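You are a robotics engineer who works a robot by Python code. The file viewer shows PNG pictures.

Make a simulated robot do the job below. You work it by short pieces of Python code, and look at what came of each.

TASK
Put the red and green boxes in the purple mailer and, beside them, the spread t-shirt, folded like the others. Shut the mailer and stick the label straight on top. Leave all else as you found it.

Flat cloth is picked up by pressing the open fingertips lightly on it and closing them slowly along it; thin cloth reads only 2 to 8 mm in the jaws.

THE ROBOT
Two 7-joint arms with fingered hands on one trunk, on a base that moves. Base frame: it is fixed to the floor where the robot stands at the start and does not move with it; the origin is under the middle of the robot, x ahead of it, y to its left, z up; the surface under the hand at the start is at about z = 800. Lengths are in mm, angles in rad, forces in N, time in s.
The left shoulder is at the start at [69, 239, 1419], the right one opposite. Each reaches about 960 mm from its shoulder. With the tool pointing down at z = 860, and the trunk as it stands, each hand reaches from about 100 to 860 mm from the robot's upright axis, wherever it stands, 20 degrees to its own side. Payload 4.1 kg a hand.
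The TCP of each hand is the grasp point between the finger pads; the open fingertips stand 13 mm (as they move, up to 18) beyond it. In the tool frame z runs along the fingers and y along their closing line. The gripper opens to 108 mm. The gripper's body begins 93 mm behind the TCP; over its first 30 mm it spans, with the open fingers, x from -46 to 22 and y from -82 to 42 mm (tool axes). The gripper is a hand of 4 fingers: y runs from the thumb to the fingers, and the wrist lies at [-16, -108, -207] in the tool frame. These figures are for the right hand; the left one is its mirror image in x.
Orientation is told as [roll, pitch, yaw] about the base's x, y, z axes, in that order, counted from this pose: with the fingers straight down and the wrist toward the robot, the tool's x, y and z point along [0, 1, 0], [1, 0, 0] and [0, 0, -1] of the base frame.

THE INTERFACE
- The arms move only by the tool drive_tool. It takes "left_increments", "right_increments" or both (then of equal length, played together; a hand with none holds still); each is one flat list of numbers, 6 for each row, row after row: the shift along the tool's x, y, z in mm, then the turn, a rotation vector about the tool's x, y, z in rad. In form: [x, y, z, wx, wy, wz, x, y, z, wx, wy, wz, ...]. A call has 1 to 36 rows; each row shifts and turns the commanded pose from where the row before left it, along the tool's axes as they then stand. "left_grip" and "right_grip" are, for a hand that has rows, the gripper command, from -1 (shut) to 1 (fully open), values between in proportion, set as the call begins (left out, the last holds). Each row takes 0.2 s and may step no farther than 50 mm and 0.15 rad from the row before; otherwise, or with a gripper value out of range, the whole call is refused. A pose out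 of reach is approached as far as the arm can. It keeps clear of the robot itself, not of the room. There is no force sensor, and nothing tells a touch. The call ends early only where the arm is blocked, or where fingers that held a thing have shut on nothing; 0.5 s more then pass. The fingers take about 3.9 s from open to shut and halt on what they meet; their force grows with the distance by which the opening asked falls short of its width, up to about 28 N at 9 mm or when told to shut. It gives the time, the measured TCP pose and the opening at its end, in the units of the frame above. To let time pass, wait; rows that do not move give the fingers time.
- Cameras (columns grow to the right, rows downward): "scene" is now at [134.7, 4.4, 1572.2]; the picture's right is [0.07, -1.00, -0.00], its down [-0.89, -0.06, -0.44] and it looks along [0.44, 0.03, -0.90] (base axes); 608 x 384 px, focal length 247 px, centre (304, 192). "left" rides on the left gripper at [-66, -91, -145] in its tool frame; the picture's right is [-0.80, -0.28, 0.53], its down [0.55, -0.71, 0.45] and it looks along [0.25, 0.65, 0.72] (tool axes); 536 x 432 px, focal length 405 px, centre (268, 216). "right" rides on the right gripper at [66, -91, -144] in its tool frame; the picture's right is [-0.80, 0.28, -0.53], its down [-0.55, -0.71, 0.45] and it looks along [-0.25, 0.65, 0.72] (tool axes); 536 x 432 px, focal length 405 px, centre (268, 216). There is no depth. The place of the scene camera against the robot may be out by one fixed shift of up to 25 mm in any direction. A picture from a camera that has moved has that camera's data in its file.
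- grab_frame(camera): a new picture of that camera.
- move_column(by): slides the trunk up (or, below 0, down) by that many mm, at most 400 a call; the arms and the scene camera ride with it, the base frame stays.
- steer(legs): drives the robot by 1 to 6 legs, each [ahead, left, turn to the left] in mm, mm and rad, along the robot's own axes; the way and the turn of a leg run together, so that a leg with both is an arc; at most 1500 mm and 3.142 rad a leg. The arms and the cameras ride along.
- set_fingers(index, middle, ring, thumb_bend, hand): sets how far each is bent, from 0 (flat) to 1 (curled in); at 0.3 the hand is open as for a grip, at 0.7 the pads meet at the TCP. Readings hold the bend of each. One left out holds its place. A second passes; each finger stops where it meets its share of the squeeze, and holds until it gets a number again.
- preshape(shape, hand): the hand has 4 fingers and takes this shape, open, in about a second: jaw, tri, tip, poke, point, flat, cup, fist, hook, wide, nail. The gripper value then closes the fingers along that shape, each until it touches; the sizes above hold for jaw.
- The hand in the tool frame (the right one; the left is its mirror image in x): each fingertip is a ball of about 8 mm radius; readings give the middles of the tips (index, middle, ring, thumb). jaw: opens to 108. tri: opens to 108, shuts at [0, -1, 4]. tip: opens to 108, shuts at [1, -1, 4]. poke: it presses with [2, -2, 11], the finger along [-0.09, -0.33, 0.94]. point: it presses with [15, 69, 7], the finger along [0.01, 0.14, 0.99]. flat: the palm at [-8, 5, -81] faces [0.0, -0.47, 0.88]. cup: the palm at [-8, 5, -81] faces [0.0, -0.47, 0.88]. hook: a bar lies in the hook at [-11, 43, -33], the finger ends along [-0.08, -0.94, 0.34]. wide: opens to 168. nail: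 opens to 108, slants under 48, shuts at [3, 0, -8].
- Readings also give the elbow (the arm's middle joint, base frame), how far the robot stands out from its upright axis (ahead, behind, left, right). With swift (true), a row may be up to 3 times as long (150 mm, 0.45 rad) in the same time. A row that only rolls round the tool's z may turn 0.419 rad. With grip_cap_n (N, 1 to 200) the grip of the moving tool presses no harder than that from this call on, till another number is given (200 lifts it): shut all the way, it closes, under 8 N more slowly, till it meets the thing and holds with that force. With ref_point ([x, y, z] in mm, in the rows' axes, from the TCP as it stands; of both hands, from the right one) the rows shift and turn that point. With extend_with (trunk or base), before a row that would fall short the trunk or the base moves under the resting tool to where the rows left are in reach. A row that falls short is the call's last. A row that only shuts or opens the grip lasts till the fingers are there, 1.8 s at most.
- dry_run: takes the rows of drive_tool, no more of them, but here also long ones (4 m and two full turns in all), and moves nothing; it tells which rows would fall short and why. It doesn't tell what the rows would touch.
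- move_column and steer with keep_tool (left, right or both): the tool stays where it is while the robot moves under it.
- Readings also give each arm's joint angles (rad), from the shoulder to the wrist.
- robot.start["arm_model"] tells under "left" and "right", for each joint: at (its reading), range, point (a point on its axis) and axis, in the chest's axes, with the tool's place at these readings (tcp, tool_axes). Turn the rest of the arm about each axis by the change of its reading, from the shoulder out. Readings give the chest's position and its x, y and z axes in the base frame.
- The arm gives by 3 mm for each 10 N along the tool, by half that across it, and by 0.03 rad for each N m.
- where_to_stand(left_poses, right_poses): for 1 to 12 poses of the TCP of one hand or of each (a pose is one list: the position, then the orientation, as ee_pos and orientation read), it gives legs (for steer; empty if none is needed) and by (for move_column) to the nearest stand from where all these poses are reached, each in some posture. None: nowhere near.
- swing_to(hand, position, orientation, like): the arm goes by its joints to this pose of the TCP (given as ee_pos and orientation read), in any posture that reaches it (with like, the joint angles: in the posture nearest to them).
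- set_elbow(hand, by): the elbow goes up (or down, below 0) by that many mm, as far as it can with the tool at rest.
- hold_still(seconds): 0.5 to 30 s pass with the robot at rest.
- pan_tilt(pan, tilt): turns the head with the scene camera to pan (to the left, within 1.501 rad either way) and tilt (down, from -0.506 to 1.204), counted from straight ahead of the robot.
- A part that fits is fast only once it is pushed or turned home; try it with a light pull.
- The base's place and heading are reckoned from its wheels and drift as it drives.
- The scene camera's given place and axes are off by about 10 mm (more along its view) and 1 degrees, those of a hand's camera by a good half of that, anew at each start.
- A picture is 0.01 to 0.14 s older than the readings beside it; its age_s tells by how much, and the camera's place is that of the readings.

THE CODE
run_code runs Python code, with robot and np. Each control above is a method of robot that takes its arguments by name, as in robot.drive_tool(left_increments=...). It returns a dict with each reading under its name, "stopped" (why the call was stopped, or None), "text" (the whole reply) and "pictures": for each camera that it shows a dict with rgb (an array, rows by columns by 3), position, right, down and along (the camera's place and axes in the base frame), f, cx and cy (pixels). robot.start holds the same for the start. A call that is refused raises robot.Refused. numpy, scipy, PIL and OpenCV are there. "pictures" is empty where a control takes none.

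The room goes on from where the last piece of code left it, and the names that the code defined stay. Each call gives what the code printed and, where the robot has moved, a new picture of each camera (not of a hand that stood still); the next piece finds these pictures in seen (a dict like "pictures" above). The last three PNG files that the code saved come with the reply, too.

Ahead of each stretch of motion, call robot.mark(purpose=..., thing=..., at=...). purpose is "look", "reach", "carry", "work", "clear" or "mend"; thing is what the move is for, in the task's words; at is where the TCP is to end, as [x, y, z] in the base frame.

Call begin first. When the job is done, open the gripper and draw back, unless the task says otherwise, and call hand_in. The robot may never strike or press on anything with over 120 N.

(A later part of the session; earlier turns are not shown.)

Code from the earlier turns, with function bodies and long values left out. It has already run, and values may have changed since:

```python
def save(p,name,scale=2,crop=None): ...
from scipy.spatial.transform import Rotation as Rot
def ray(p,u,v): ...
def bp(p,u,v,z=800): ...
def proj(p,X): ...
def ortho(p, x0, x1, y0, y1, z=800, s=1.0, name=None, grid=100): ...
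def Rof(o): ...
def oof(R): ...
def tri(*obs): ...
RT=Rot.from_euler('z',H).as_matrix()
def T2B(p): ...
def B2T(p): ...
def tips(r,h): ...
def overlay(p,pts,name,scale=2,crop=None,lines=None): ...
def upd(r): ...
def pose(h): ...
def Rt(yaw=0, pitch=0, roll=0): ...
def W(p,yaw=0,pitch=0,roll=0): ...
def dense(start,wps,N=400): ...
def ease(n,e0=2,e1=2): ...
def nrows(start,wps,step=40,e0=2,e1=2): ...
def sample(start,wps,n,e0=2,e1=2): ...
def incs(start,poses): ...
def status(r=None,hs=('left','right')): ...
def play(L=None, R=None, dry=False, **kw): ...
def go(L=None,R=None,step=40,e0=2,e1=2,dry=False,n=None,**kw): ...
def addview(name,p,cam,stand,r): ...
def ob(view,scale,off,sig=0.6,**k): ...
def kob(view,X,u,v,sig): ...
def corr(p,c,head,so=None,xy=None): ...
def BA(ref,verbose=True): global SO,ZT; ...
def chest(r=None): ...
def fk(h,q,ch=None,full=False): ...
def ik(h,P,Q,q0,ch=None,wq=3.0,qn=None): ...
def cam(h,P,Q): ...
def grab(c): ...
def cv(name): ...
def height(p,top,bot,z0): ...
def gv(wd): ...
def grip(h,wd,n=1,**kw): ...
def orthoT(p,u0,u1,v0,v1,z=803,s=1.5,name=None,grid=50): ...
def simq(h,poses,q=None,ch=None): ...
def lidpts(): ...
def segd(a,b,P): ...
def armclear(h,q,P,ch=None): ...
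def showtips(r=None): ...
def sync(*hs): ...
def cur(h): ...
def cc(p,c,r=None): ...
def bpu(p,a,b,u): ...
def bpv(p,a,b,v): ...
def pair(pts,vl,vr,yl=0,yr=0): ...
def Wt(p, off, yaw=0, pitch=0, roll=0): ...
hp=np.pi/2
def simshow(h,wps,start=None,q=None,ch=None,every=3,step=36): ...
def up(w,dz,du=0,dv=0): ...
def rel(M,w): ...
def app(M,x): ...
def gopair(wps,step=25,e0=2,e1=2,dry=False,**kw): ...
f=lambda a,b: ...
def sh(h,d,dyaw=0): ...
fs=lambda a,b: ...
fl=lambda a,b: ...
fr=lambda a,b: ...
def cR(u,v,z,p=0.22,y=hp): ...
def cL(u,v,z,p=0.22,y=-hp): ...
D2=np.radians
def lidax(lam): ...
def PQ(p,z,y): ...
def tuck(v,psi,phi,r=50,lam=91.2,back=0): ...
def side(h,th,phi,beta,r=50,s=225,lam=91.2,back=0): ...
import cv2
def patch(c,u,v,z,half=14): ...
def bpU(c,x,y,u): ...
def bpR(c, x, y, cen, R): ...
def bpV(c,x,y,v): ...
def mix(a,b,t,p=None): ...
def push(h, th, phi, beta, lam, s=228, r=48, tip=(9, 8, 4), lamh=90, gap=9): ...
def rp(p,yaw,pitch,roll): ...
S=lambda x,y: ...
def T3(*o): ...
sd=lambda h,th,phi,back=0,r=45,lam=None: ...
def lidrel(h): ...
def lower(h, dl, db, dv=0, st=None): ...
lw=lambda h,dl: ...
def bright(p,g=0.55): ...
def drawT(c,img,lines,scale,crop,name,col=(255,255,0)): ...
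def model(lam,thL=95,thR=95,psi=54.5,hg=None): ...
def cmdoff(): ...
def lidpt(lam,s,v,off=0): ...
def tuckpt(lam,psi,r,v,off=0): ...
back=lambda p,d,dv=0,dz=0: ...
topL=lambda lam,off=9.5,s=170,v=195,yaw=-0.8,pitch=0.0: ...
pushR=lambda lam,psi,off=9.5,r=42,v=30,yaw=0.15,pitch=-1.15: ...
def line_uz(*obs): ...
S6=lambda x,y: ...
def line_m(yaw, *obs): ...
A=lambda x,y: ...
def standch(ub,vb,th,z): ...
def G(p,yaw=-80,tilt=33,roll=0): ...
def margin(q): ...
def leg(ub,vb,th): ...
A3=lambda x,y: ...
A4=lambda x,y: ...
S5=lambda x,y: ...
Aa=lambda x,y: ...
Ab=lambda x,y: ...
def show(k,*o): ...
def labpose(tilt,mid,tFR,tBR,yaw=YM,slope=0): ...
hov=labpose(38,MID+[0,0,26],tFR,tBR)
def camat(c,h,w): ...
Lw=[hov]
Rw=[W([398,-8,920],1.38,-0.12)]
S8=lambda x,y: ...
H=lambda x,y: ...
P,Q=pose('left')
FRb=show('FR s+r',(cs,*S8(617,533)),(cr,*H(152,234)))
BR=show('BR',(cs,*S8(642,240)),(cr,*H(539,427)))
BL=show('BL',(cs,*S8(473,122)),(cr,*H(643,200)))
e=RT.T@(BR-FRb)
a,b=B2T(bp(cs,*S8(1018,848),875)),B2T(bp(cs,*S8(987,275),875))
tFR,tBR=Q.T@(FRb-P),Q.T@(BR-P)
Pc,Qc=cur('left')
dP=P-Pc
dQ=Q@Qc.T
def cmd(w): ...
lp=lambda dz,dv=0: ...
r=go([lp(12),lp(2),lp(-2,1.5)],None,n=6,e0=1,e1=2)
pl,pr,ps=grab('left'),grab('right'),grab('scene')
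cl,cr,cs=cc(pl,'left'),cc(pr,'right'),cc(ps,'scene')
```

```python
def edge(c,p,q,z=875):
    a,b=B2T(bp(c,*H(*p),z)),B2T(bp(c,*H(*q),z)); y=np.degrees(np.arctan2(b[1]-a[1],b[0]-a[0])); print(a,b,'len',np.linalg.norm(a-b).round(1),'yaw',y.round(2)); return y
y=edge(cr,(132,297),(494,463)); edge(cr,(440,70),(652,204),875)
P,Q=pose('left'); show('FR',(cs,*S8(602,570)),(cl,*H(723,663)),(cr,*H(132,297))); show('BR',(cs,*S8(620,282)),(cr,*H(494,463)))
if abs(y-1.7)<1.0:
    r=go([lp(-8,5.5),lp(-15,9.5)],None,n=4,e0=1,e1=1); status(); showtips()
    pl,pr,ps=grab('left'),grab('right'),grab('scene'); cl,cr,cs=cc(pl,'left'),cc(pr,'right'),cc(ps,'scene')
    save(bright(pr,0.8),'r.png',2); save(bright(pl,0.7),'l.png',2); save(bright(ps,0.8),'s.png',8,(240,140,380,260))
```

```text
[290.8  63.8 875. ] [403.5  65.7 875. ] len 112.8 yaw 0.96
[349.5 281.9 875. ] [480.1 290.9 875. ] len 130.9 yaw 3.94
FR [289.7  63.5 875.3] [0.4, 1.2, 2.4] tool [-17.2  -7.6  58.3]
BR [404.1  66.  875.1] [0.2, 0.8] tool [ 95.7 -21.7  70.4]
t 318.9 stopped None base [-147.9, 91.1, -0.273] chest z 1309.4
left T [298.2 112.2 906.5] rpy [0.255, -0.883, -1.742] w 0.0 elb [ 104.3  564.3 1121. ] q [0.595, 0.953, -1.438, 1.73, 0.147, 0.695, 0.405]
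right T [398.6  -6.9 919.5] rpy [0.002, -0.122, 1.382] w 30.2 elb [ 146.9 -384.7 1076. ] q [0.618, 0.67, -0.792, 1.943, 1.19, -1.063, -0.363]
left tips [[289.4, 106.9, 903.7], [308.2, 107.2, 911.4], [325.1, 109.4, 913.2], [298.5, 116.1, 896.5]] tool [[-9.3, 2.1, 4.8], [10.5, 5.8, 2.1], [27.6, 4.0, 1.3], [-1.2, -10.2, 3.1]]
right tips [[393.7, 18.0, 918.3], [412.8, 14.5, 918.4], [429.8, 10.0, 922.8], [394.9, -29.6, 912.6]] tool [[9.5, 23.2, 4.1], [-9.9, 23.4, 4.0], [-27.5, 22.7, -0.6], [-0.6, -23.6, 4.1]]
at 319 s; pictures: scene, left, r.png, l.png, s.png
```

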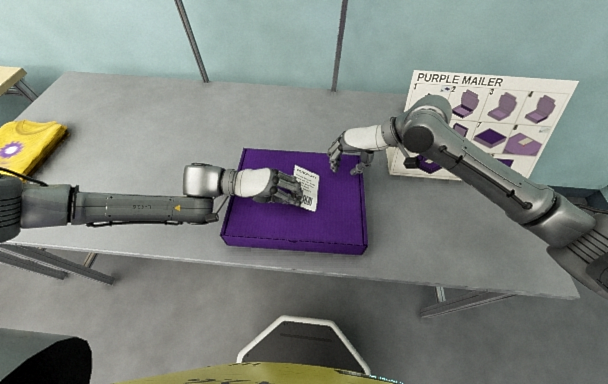

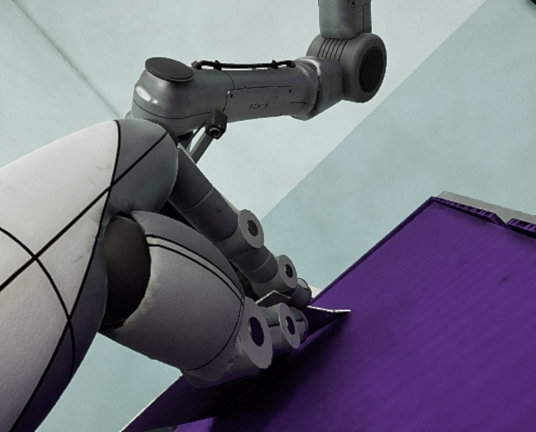

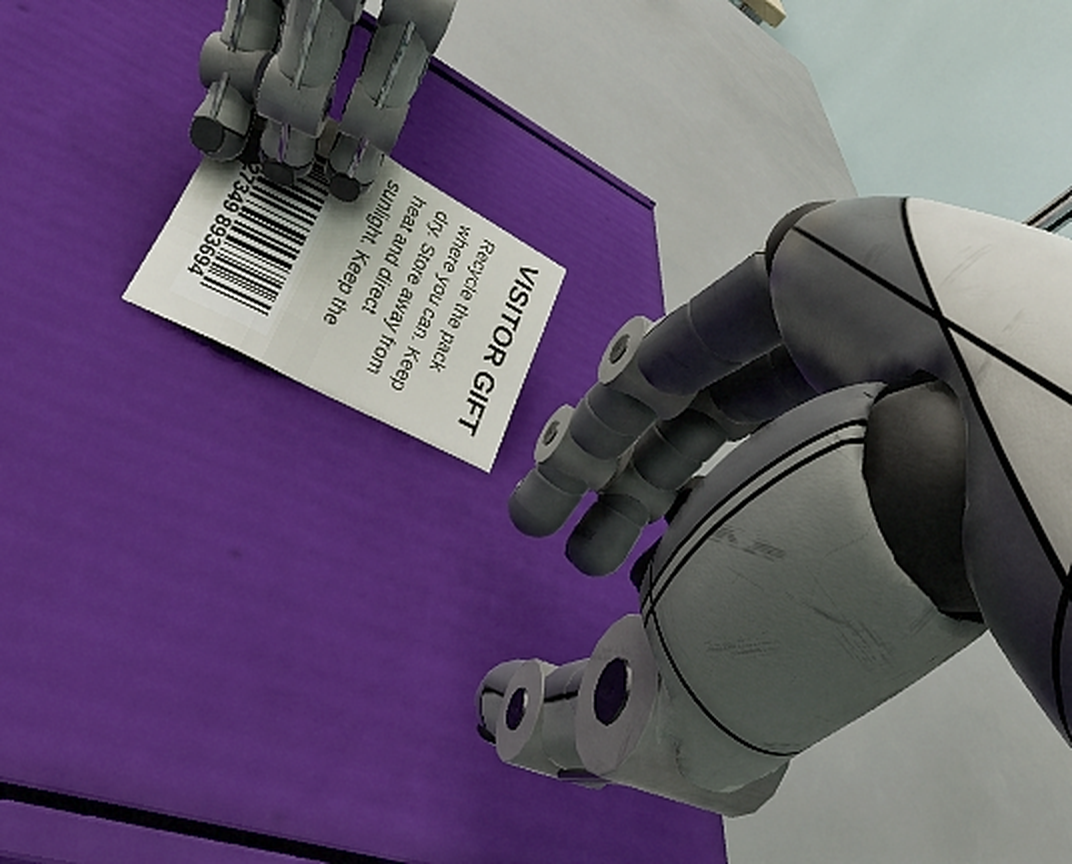

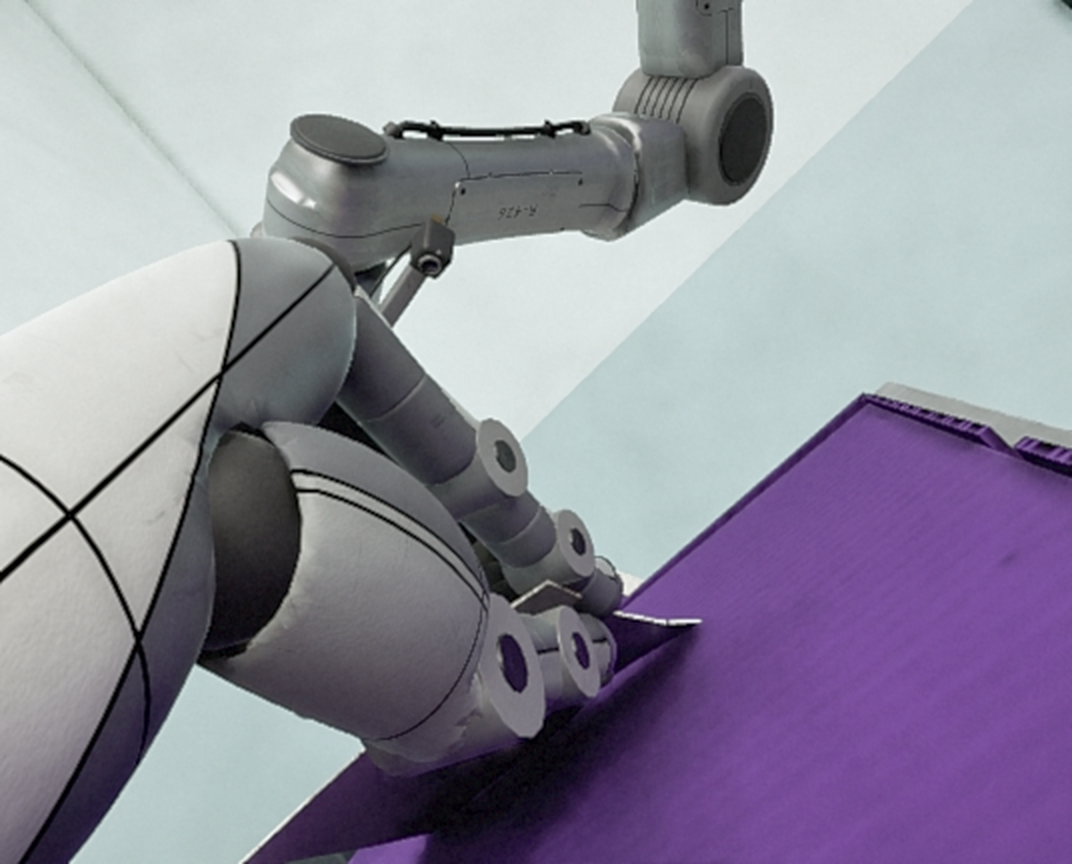

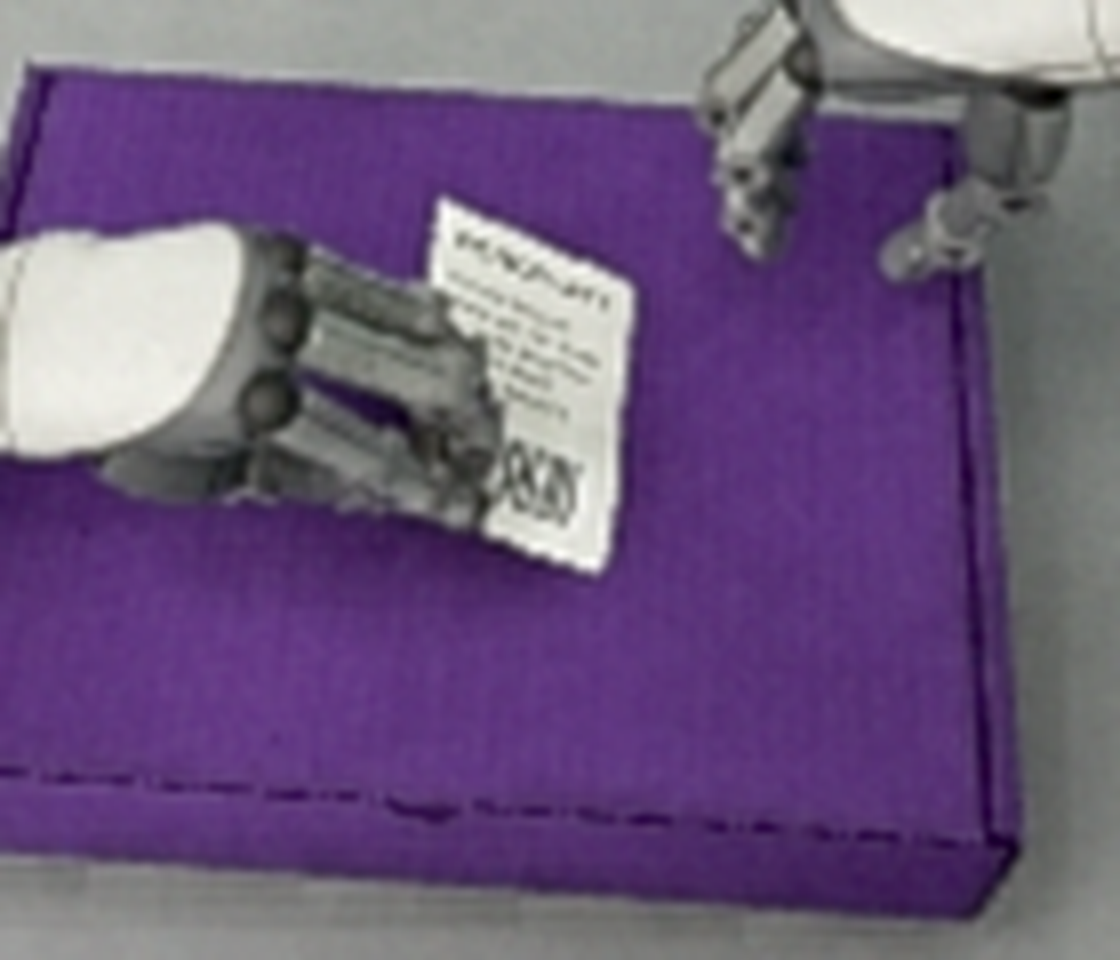

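```python
from scipy.ndimage import map_coordinates
def fitedge(c,p,q,z=875,w=4,mode='step',n=40,sc=2):
    g=cv2.GaussianBlur(c['rgb'][...,1].astype(np.float32),(0,0),0.7); p=np.array(p)/sc-(1-1/sc)/2; q=np.array(q)/sc-(1-1/sc)/2
    d=(q-p)/np.linalg.norm(q-p); nn=np.array([-d[1],d[0]]); ts=np.arange(-w,w+.01,0.1); pts=[]
    for k in np.linspace(0.04,0.96,n):
        m=p+(q-p)*k; xy=m+ts[:,None]*nn; v=map_coordinates(g,[xy[:,1],xy[:,0]],order=3,mode='nearest')
        s=np.abs(np.gradient(v)) if mode=='step' else v.max()-v
        s=np.clip(s-0.5*s.max(),0,None); pts.append(B2T(bp(c,*(m+nn*(s@ts)/s.sum()),z))[:2])
    pts=np.array(pts); mu=pts.mean(0); V=np.linalg.svd(pts-mu)[2]; a=np.degrees(np.arctan2(V[0,1],V[0,0])); a=(a+45)%90-45
    return mu.round(1),round(float(a),2),round(float(np.std((pts-mu)@V[1])),2)
print('label right edge',fitedge(cr,(122,297),(489,472)))
print('far half',fitedge(cr,(300,382),(489,472)))
print('back edge',fitedge(cr,(655,210),(665,310),876),fitedge(cr,(721,820),(725,862),876))
print('right gap',fitedge(cr,(1,789),(360,860),875,7,'dark'))
print('left outer',fitedge(cr,(445,60),(654,201),875,3))
for nm,p,q in (('back',(30,66),(700,104)),('right',(1018,848),(988,285)),('front gap',(10,774),(980,846))):
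    print('scene',nm,fitedge(cs,np.array(p)/8+[240,140],np.array(q)/8+[240,140],875,2,'dark' if 'gap' in nm else 'step',sc=1))
print('scene label',fitedge(cs,np.array((637,292))/8+[240,140],np.array((606,575))/8+[240,140],875,2,sc=1))
```

```text
label right edge (array([341.8,  61.7]), -0.72, 0.24)
far half (array([369.3,  61.3]), -0.36, 0.07)
back edge (array([481.2, 239.9]), 1.78, 0.15) (array([489.7, -28.6]), 1.86, 0.08)
right gap (array([347.1, -55.5]), 1.48, 0.14)
left outer (array([412.8, 292.7]), 1.72, 0.12)
scene back (array([486.7, 167.7]), 1.57, 0.47)
scene right (array([305.2, -66.5]), 1.74, 0.28)
scene front gap (array([203.5,  88.7]), 0.9, 1.21)
scene label (array([341. ,  61.6]), -0.6, 0.57)
at 319 s; pictures: none, as the robot has not moved
```

```python
def rotz(w,deg,cen,dv=0):
    R=Rot.from_euler('z',D2(deg)).as_matrix(); c=T2B(cen); return (c+R@(w[0]-c)+T2B([0,dv,0]),R@w[1])
r=go([rotz(cur('left'),2.1,[340,62,875],1.0)],None,n=2,e0=0,e1=1); status()
pl,pr,ps=grab('left'),grab('right'),grab('scene'); cl,cr,cs=cc(pl,'left'),cc(pr,'right'),cc(ps,'scene')
print('label right edge',fitedge(cr,(122,297),(492,467),w=6)); print('far half',fitedge(cr,(300,380),(492,467),w=6))
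save(bright(pr,0.8),'r.png',2)
```

```text
t 319.8 stopped None base [-147.9, 91.1, -0.273] chest z 1309.4
left T [297.  111.7 907.2] rpy [0.25, -0.883, -1.695] w 0.0 elb [  93.7  568.6 1116. ] q [0.555, 0.958, -1.401, 1.766, 0.162, 0.642, 0.382]
right T [398.5  -7.  919.5] rpy [0.004, -0.122, 1.382] w 30.2 elb [ 146.9 -384.7 1076. ] q [0.618, 0.67, -0.792, 1.941, 1.19, -1.061, -0.363]
label right edge (array([342.2,  63.5]), 1.85, 0.22)
far half (array([369.8,  64.4]), 2.05, 0.05)
at 320 s; pictures: scene, r.png
```

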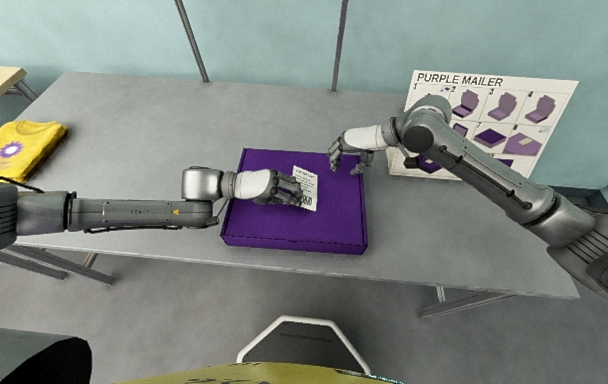

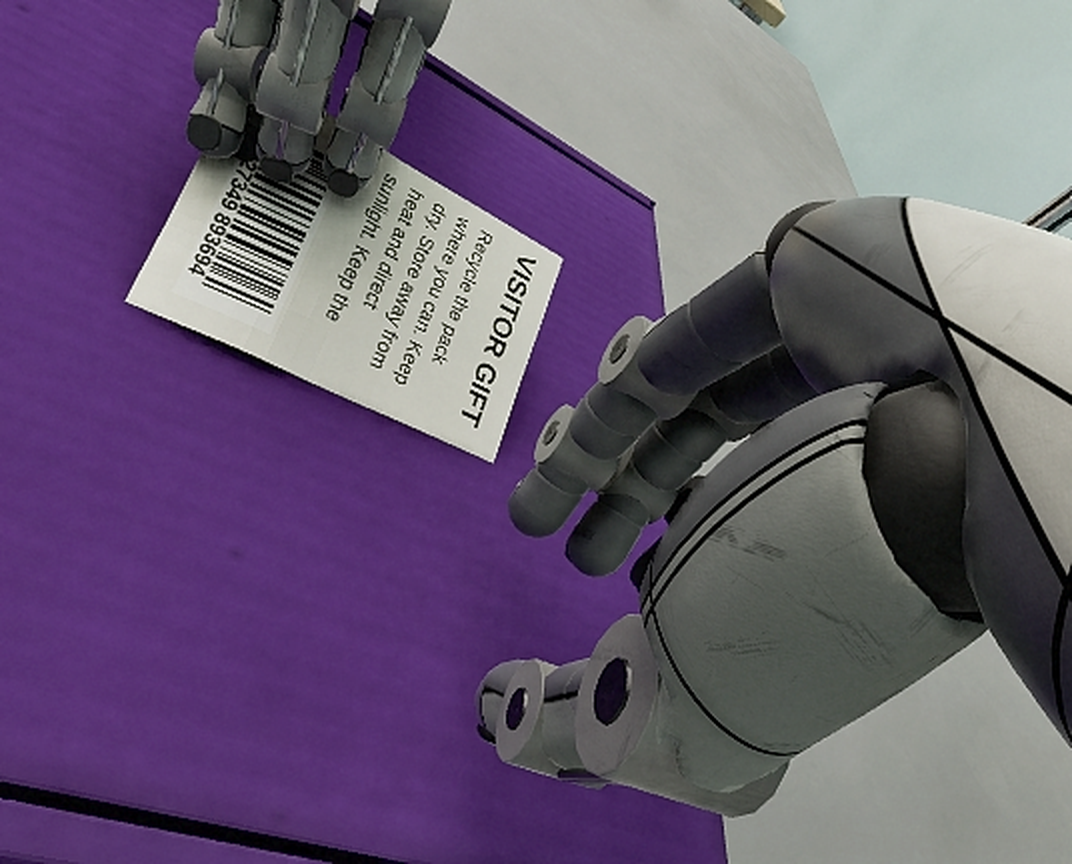

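```python
IM=np.array([0,23.3,4.05])
pR=lambda u,v,z,pitch=0.12,roll=0,yaw=hp+0.03:Wt([u,v,z],IM,yaw,pitch,roll)
robot.mark(purpose='work',thing='label: press it on',at=pR(372,73,880)[0].tolist())
Rw=[pR(378,62,908),pR(372,73,893),pR(372,73,880)]
r=go(None,Rw,step=16,e0=1,e1=3); status(); showtips(); print(B2T(cur('right')[0]))
pl,pr,ps=grab('left'),grab('right'),grab('scene'); cl,cr,cs=cc(pl,'left'),cc(pr,'right'),cc(ps,'scene')
save(bright(pr,0.8),'r.png',2); save(bright(pl,0.7),'l.png',2); save(bright(ps,0.8),'s.png',8,(240,140,380,260))
```

```text
t 322.4 stopped None base [-147.9, 91.1, -0.273] chest z 1309.5
left T [296.7 111.8 906.9] rpy [0.25, -0.885, -1.695] w 0.0 elb [  94.   567.6 1116. ] q [0.555, 0.956, -1.403, 1.765, 0.162, 0.644, 0.382]
right T [373.2  53.2 889.7] rpy [0.002, 0.11, 1.602] w 30.2 elb [ 198.9 -317.5 1085. ] q [0.778, 0.513, -0.995, 1.843, 1.131, -1.232, -0.372]
left tips [[288.1, 106.1, 904.1], [306.9, 107.3, 911.7], [323.8, 110.2, 913.5], [296.8, 115.7, 896.9]] tool [[-9.3, 2.1, 4.8], [10.5, 5.8, 2.1], [27.6, 4.0, 1.3], [-1.2, -10.2, 3.1]]
right tips [[364.2, 73.7, 883.6], [382.9, 75.1, 883.7], [400.0, 76.7, 887.7], [374.6, 29.3, 888.2]] tool [[8.4, 21.3, 3.8], [-10.3, 22.1, 3.6], [-27.5, 22.7, -0.6], [-0.6, -23.6, 4.1]]
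[372.7  50.4 886.8]
at 322 s; pictures: scene, right, r.png, l.png, s.png
```

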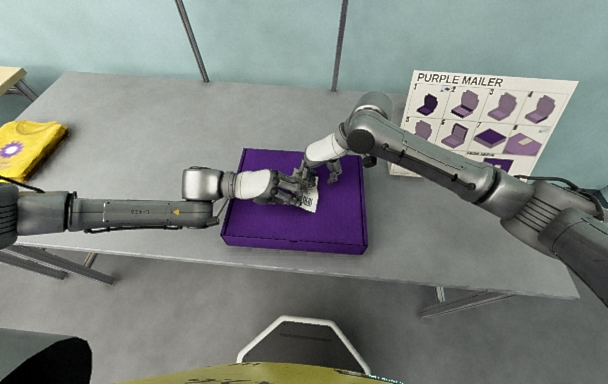

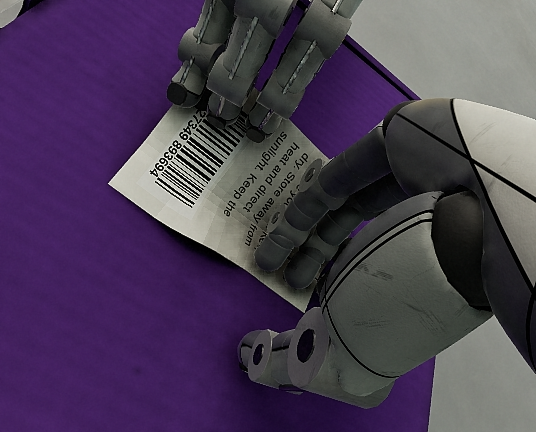

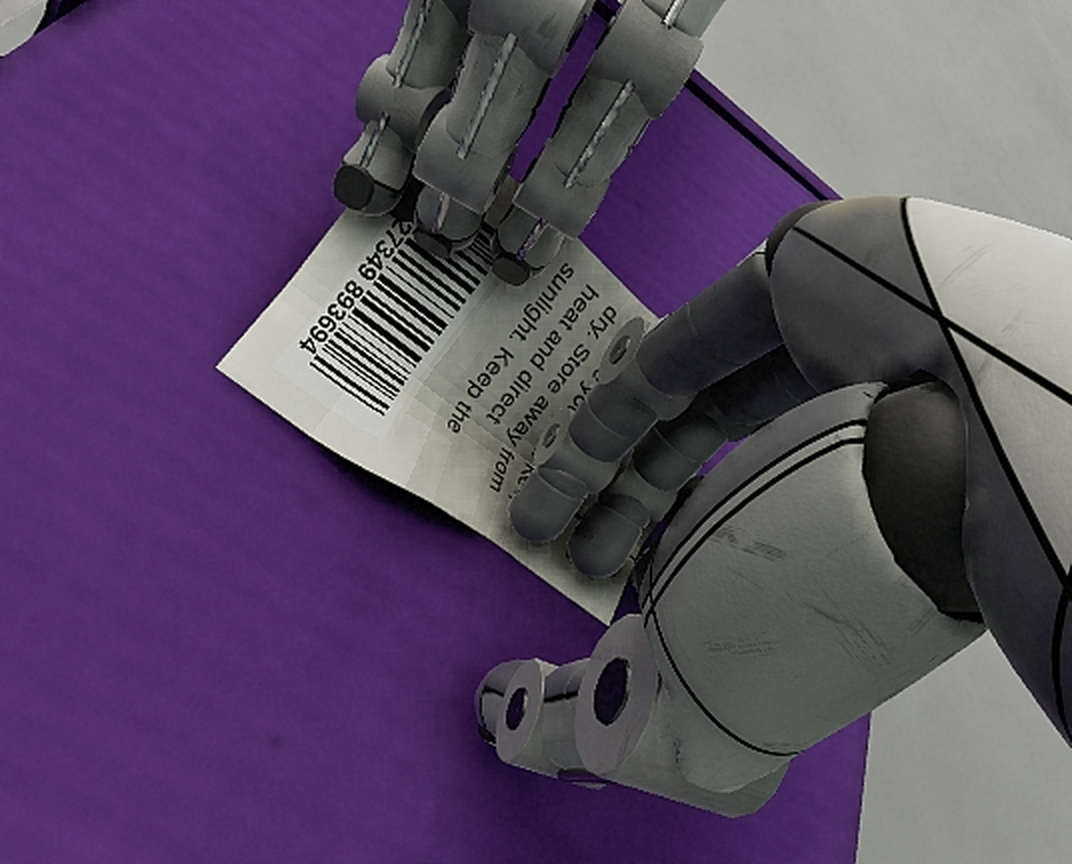

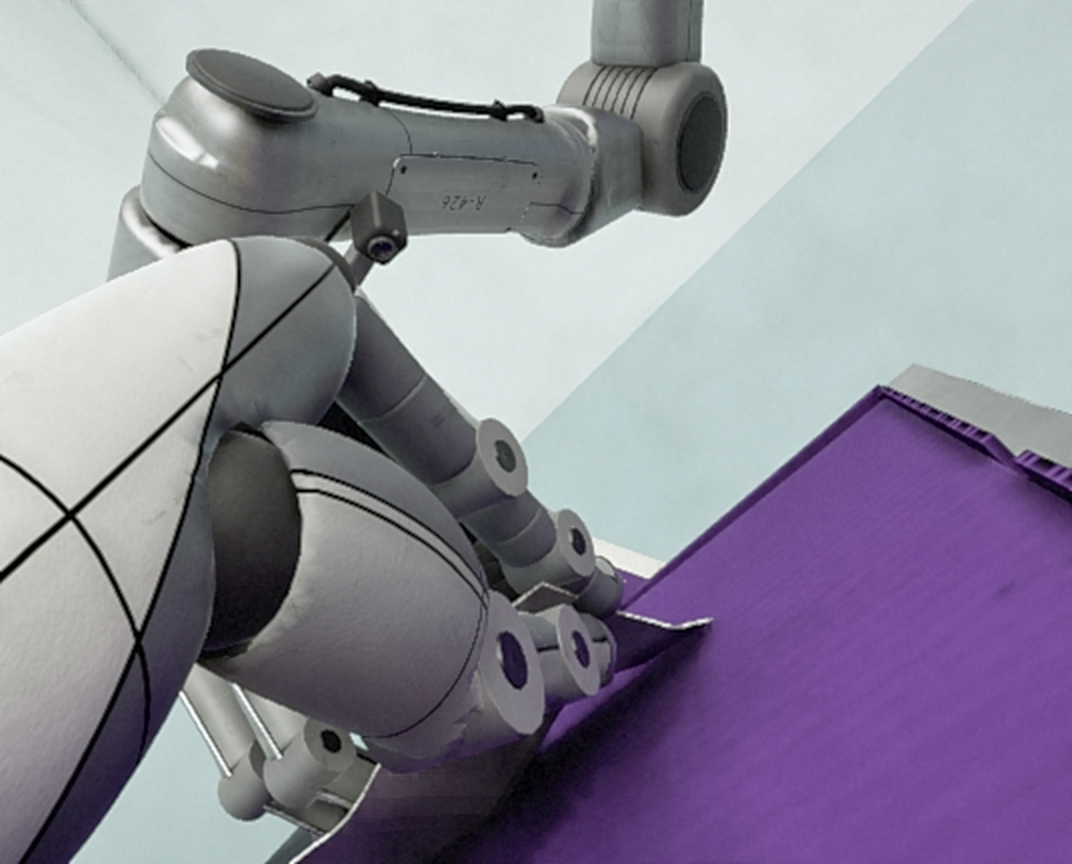

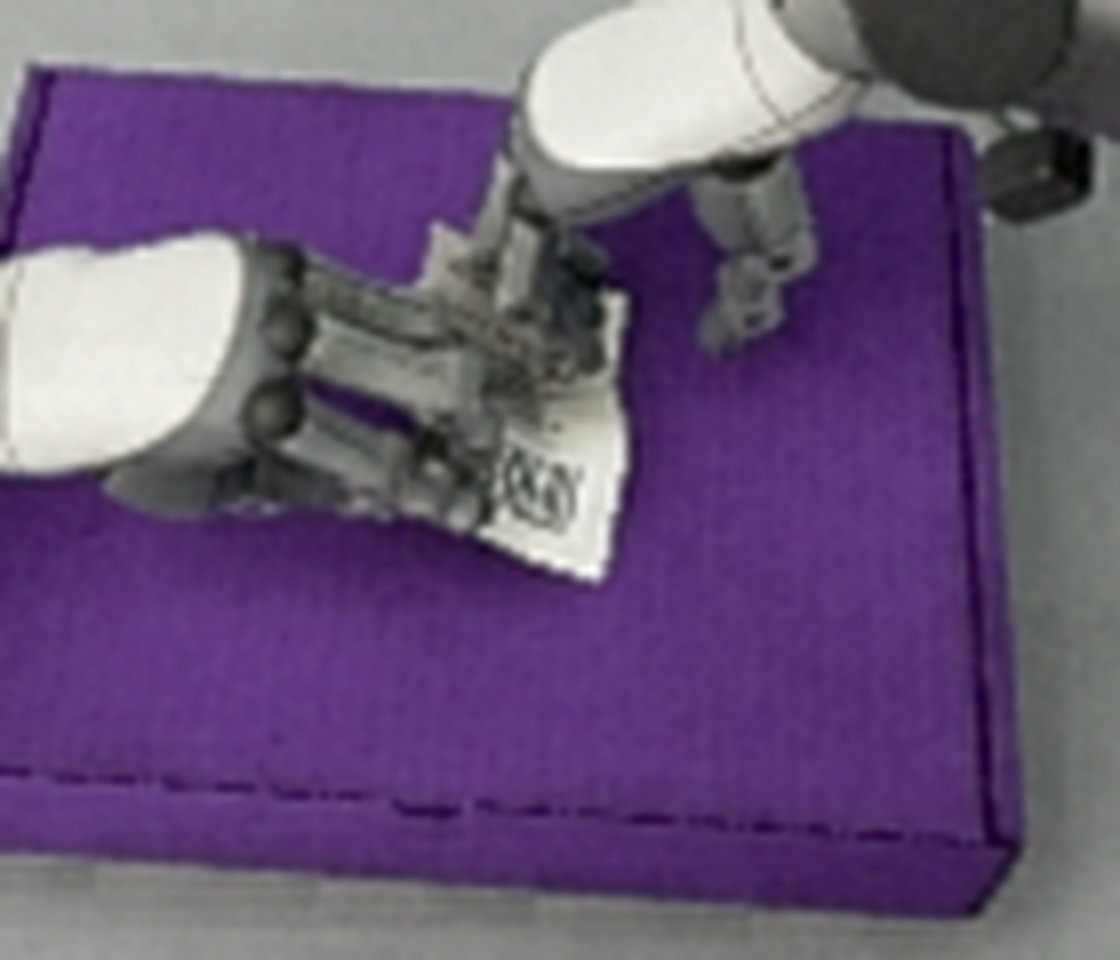

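```python
print('pressed edge',fitedge(cr,(505,548),(609,627),875.5,w=4))
print('far edge',fitedge(cr,(612,620),(630,585),875.5,w=3,n=15))
print('back edge',fitedge(cr,(871,720),(858,860),876))
print('corners',B2T(bp(cr,*H(609,627),875.5)),B2T(bp(cr,*H(217,367),876)))
P,Q=pose('left'); show('FR',(cs,*S8(603,585)),(cl,*H(712,622)),(cr,*H(217,367)))
save(bright(pr,0.7),'r.png',5,(190,190,350,330))
```

```text
pressed edge (array([379.3,  64. ]), -2.42, 0.06)
far edge (array([396.4,  70.8]), -1.96, 0.07)
back edge (array([486. ,  65.1]), 1.74, 0.11)
corners [396.3  63.2 875.5] [286.   62.4 876. ]
FR [285.3  63.9 872. ] [0.3, 0.4, 1.4] tool [-20.1   4.   56.8]
at 322 s; pictures: r.png
```

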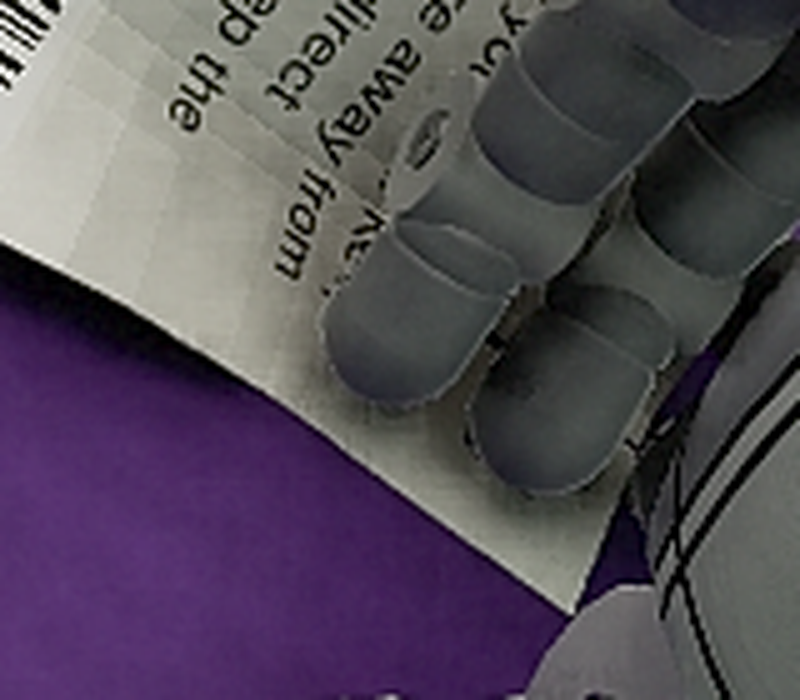

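```python
robot.mark(purpose='mend',thing='label: straighten it',at=pR(372,71,895)[0].tolist())
r=go(None,[pR(372,71,895)],n=3,e0=1,e1=1); status(); showtips()
pl,pr,ps=grab('left'),grab('right'),grab('scene'); cl,cr,cs=cc(pl,'left'),cc(pr,'right'),cc(ps,'scene')
save(bright(pr,0.8),'r.png',2); save(bright(pl,0.7),'l.png',2)
```

```text
t 324.3 stopped None base [-147.9, 91.1, -0.273] chest z 1309.4
left T [297.  112.  907.3] rpy [0.251, -0.883, -1.695] w 0.0 elb [  92.8  568.3 1116. ] q [0.555, 0.958, -1.401, 1.768, 0.162, 0.642, 0.382]
right T [372.6  48.7 901.7] rpy [0.0, 0.117, 1.602] w 29.5 elb [ 201.2 -322.  1091. ] q [0.789, 0.529, -0.986, 1.873, 1.141, -1.253, -0.351]
left tips [[288.4, 106.3, 904.5], [307.2, 107.4, 912.1], [324.1, 110.4, 913.9], [297.1, 115.9, 897.3]] tool [[-9.3, 2.1, 4.8], [10.5, 5.8, 2.1], [27.6, 4.0, 1.3], [-1.2, -10.2, 3.1]]
right tips [[363.6, 70.7, 894.8], [382.2, 70.6, 895.5], [399.4, 72.2, 899.6], [374.6, 25.6, 901.2]] tool [[8.3, 22.9, 4.3], [-10.3, 22.1, 3.6], [-27.5, 22.7, -0.6], [-1.3, -23.0, 3.2]]
at 324 s; pictures: scene, right, r.png, l.png
```

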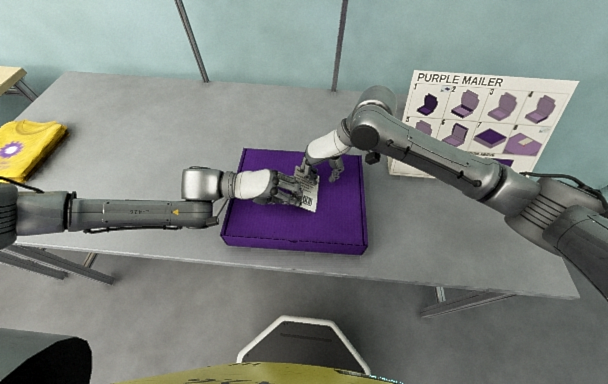

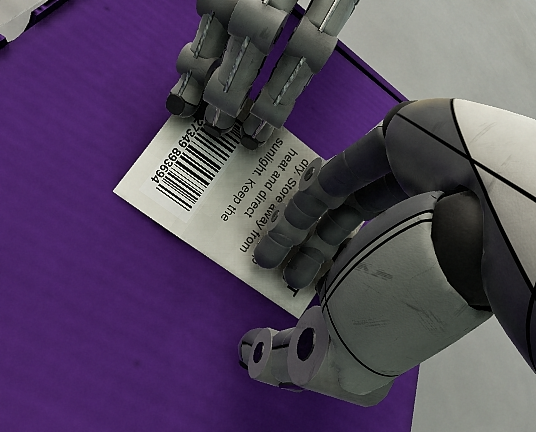

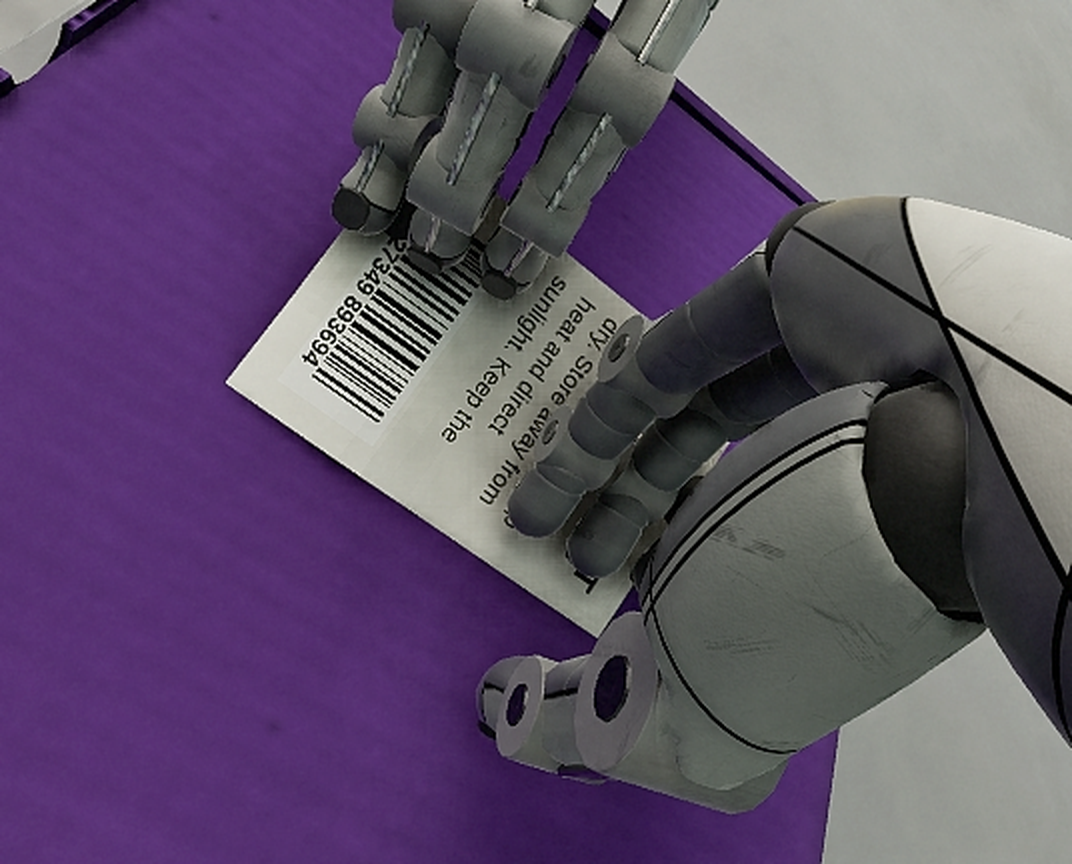

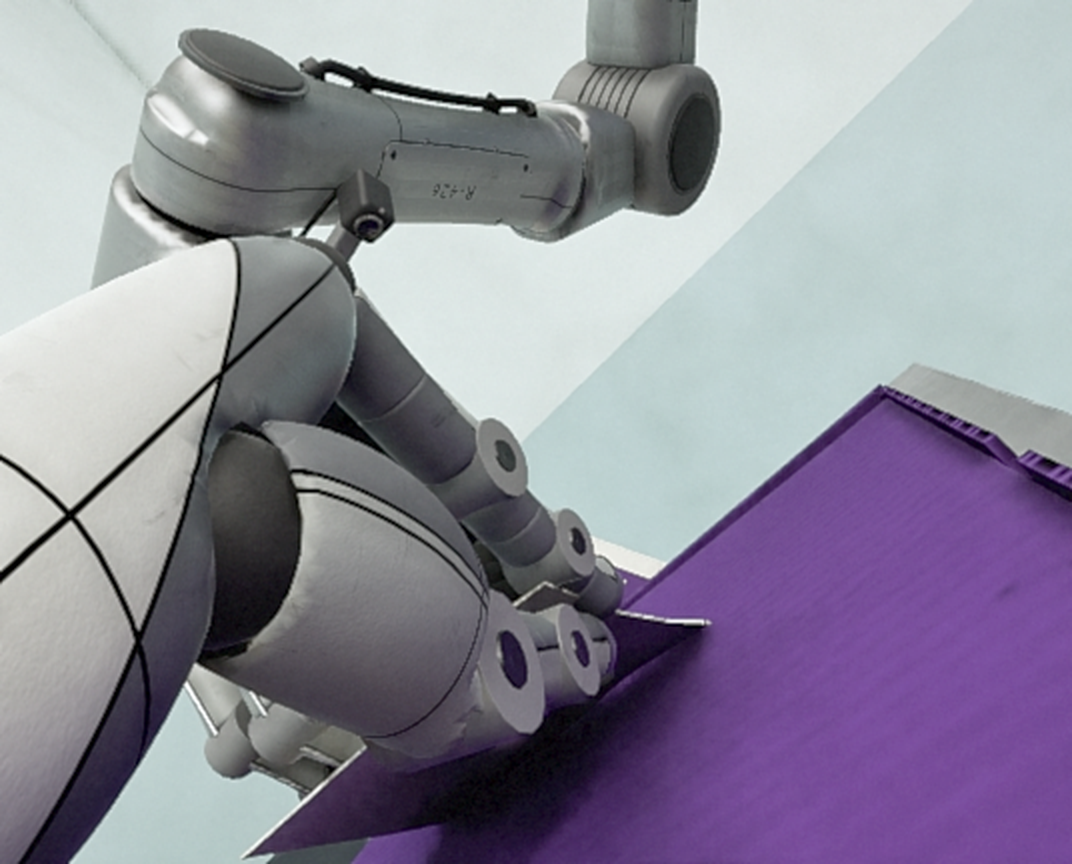

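```python
print('free edge',fitedge(cr,(226,382),(595,636),874,w=4),fitedge(cr,(420,516),(595,636),874.5,w=4))
w=rotz(cur('left'),3.6,[372,73,875]); w=up(w,0,4,0)
Rw=[pR(374,71,895),pR(376,73,890),pR(376,73,885),pR(376,73,882),pR(376,73,880)]
r=play([mix(cur('left'),w,0.5),w],[cur('right')]+Rw); status(); showtips()
pl,pr,ps=grab('left'),grab('right'),grab('scene'); cl,cr,cs=cc(pl,'left'),cc(pr,'right'),cc(ps,'scene')
print('pressed edge',fitedge(cr,(505,548),(609,624),875.5,w=5)); print('back edge',fitedge(cr,(864,720),(851,860),876,w=6))
save(bright(pr,0.8),'r.png',2)
```

```text
free edge (array([341.3,  61.8]), -0.82, 0.06) (array([370.8,  61.2]), -0.82, 0.03)
t 326.0 stopped None base [-147.9, 91.1, -0.273] chest z 1309.5
left T [297.9 107.7 907.2] rpy [0.243, -0.878, -1.631] w 0.0 elb [  80.1  569.  1107. ] q [0.504, 0.953, -1.353, 1.81, 0.183, 0.562, 0.353]
right T [377.   51.9 889.4] rpy [-0.0, 0.114, 1.602] w 28.8 elb [ 200.8 -316.9 1087. ] q [0.784, 0.513, -0.995, 1.833, 1.134, -1.23, -0.379]
left tips [[289.6, 101.5, 904.4], [308.4, 103.7, 912.0], [325.0, 107.6, 913.7], [297.7, 111.6, 897.2]] tool [[-9.3, 2.1, 4.8], [10.5, 5.8, 2.1], [27.6, 4.0, 1.3], [-1.2, -10.2, 3.1]]
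right tips [[367.8, 72.4, 882.9], [386.6, 73.8, 883.3], [403.8, 75.4, 887.4], [379.0, 28.8, 888.8]] tool [[8.6, 21.3, 4.1], [-10.3, 22.1, 3.6], [-27.5, 22.7, -0.6], [-1.3, -23.0, 3.2]]
pressed edge (array([382.6,  61.7]), -0.19, 0.8)
back edge (array([486.2,  62.2]), 1.83, 0.11)
at 326 s; pictures: scene, right, left, r.png
```

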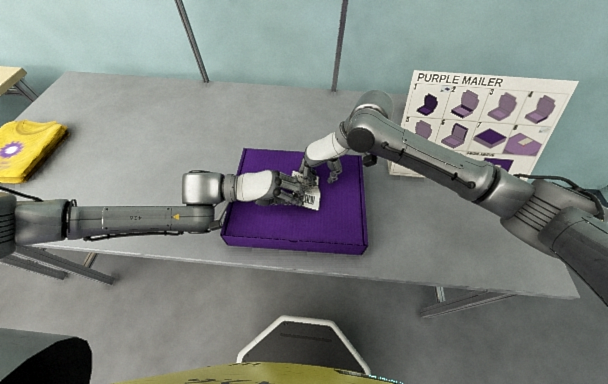

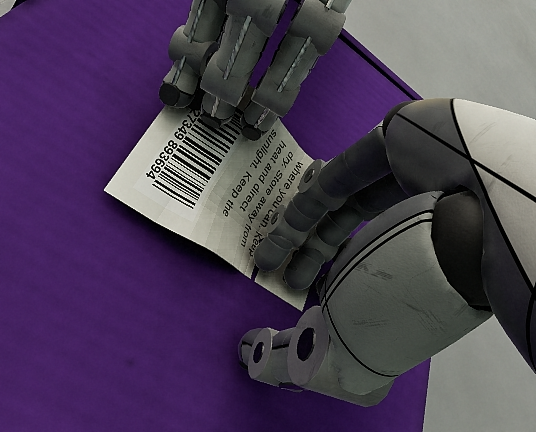

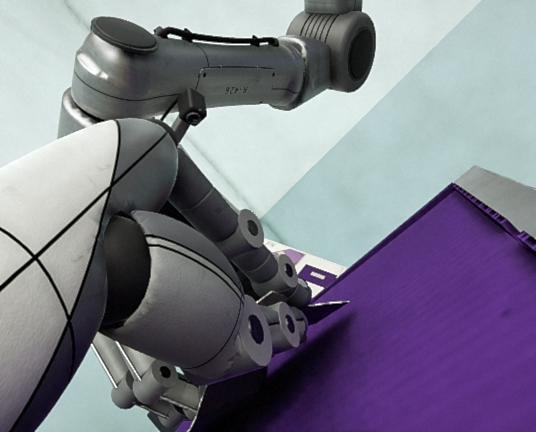

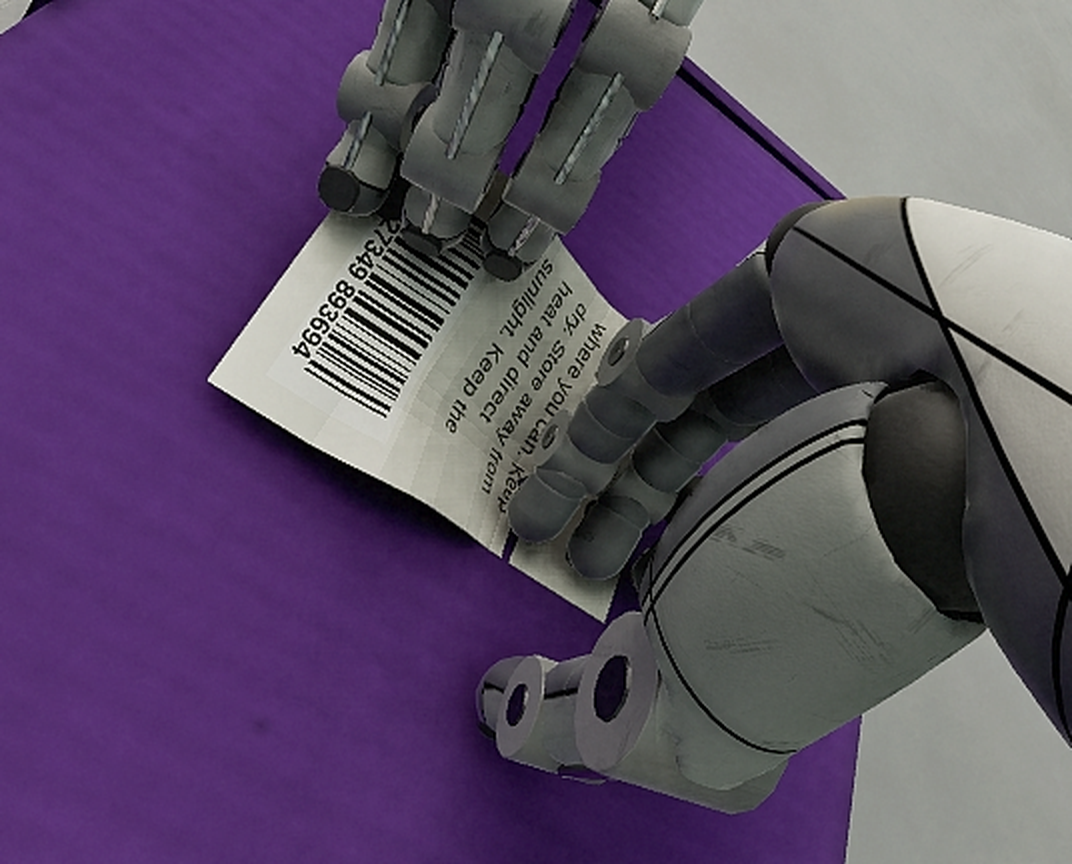

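```python
print('BR now',B2T(bp(cr,*H(604,622),875.5)),'FR',B2T(bp(cr,*H(207,380),876)))
print('pressed edge',fitedge(cr,(514,563),(604,622),875.5,w=3)); print('far edge',fitedge(cr,(605,620),(620,580),875.5,w=3,n=15))
P,Q=pose('left'); show('FR',(cl,349.5,301.5),(cr,*H(207,380)))
save(bright(pr,0.7),'r.png',6,(170,190,350,330)); save(bright(pl,0.55),'l.png',4,(120,250,390,432)); save(bright(ps,0.8),'s.png',12,(270,155,350,225))
```

```text
BR now [398.2  62.3 875.5] FR [290.1  57.1 876. ]
pressed edge (array([384. ,  61.6]), 1.64, 0.03)
far edge (array([398.1,  68.7]), 1.98, 0.04)
FR [289.9  56.3 877.4] [0.6, 0.9] tool [-18.9  10.1  56. ]
at 326 s; pictures: r.png, l.png, s.png
```

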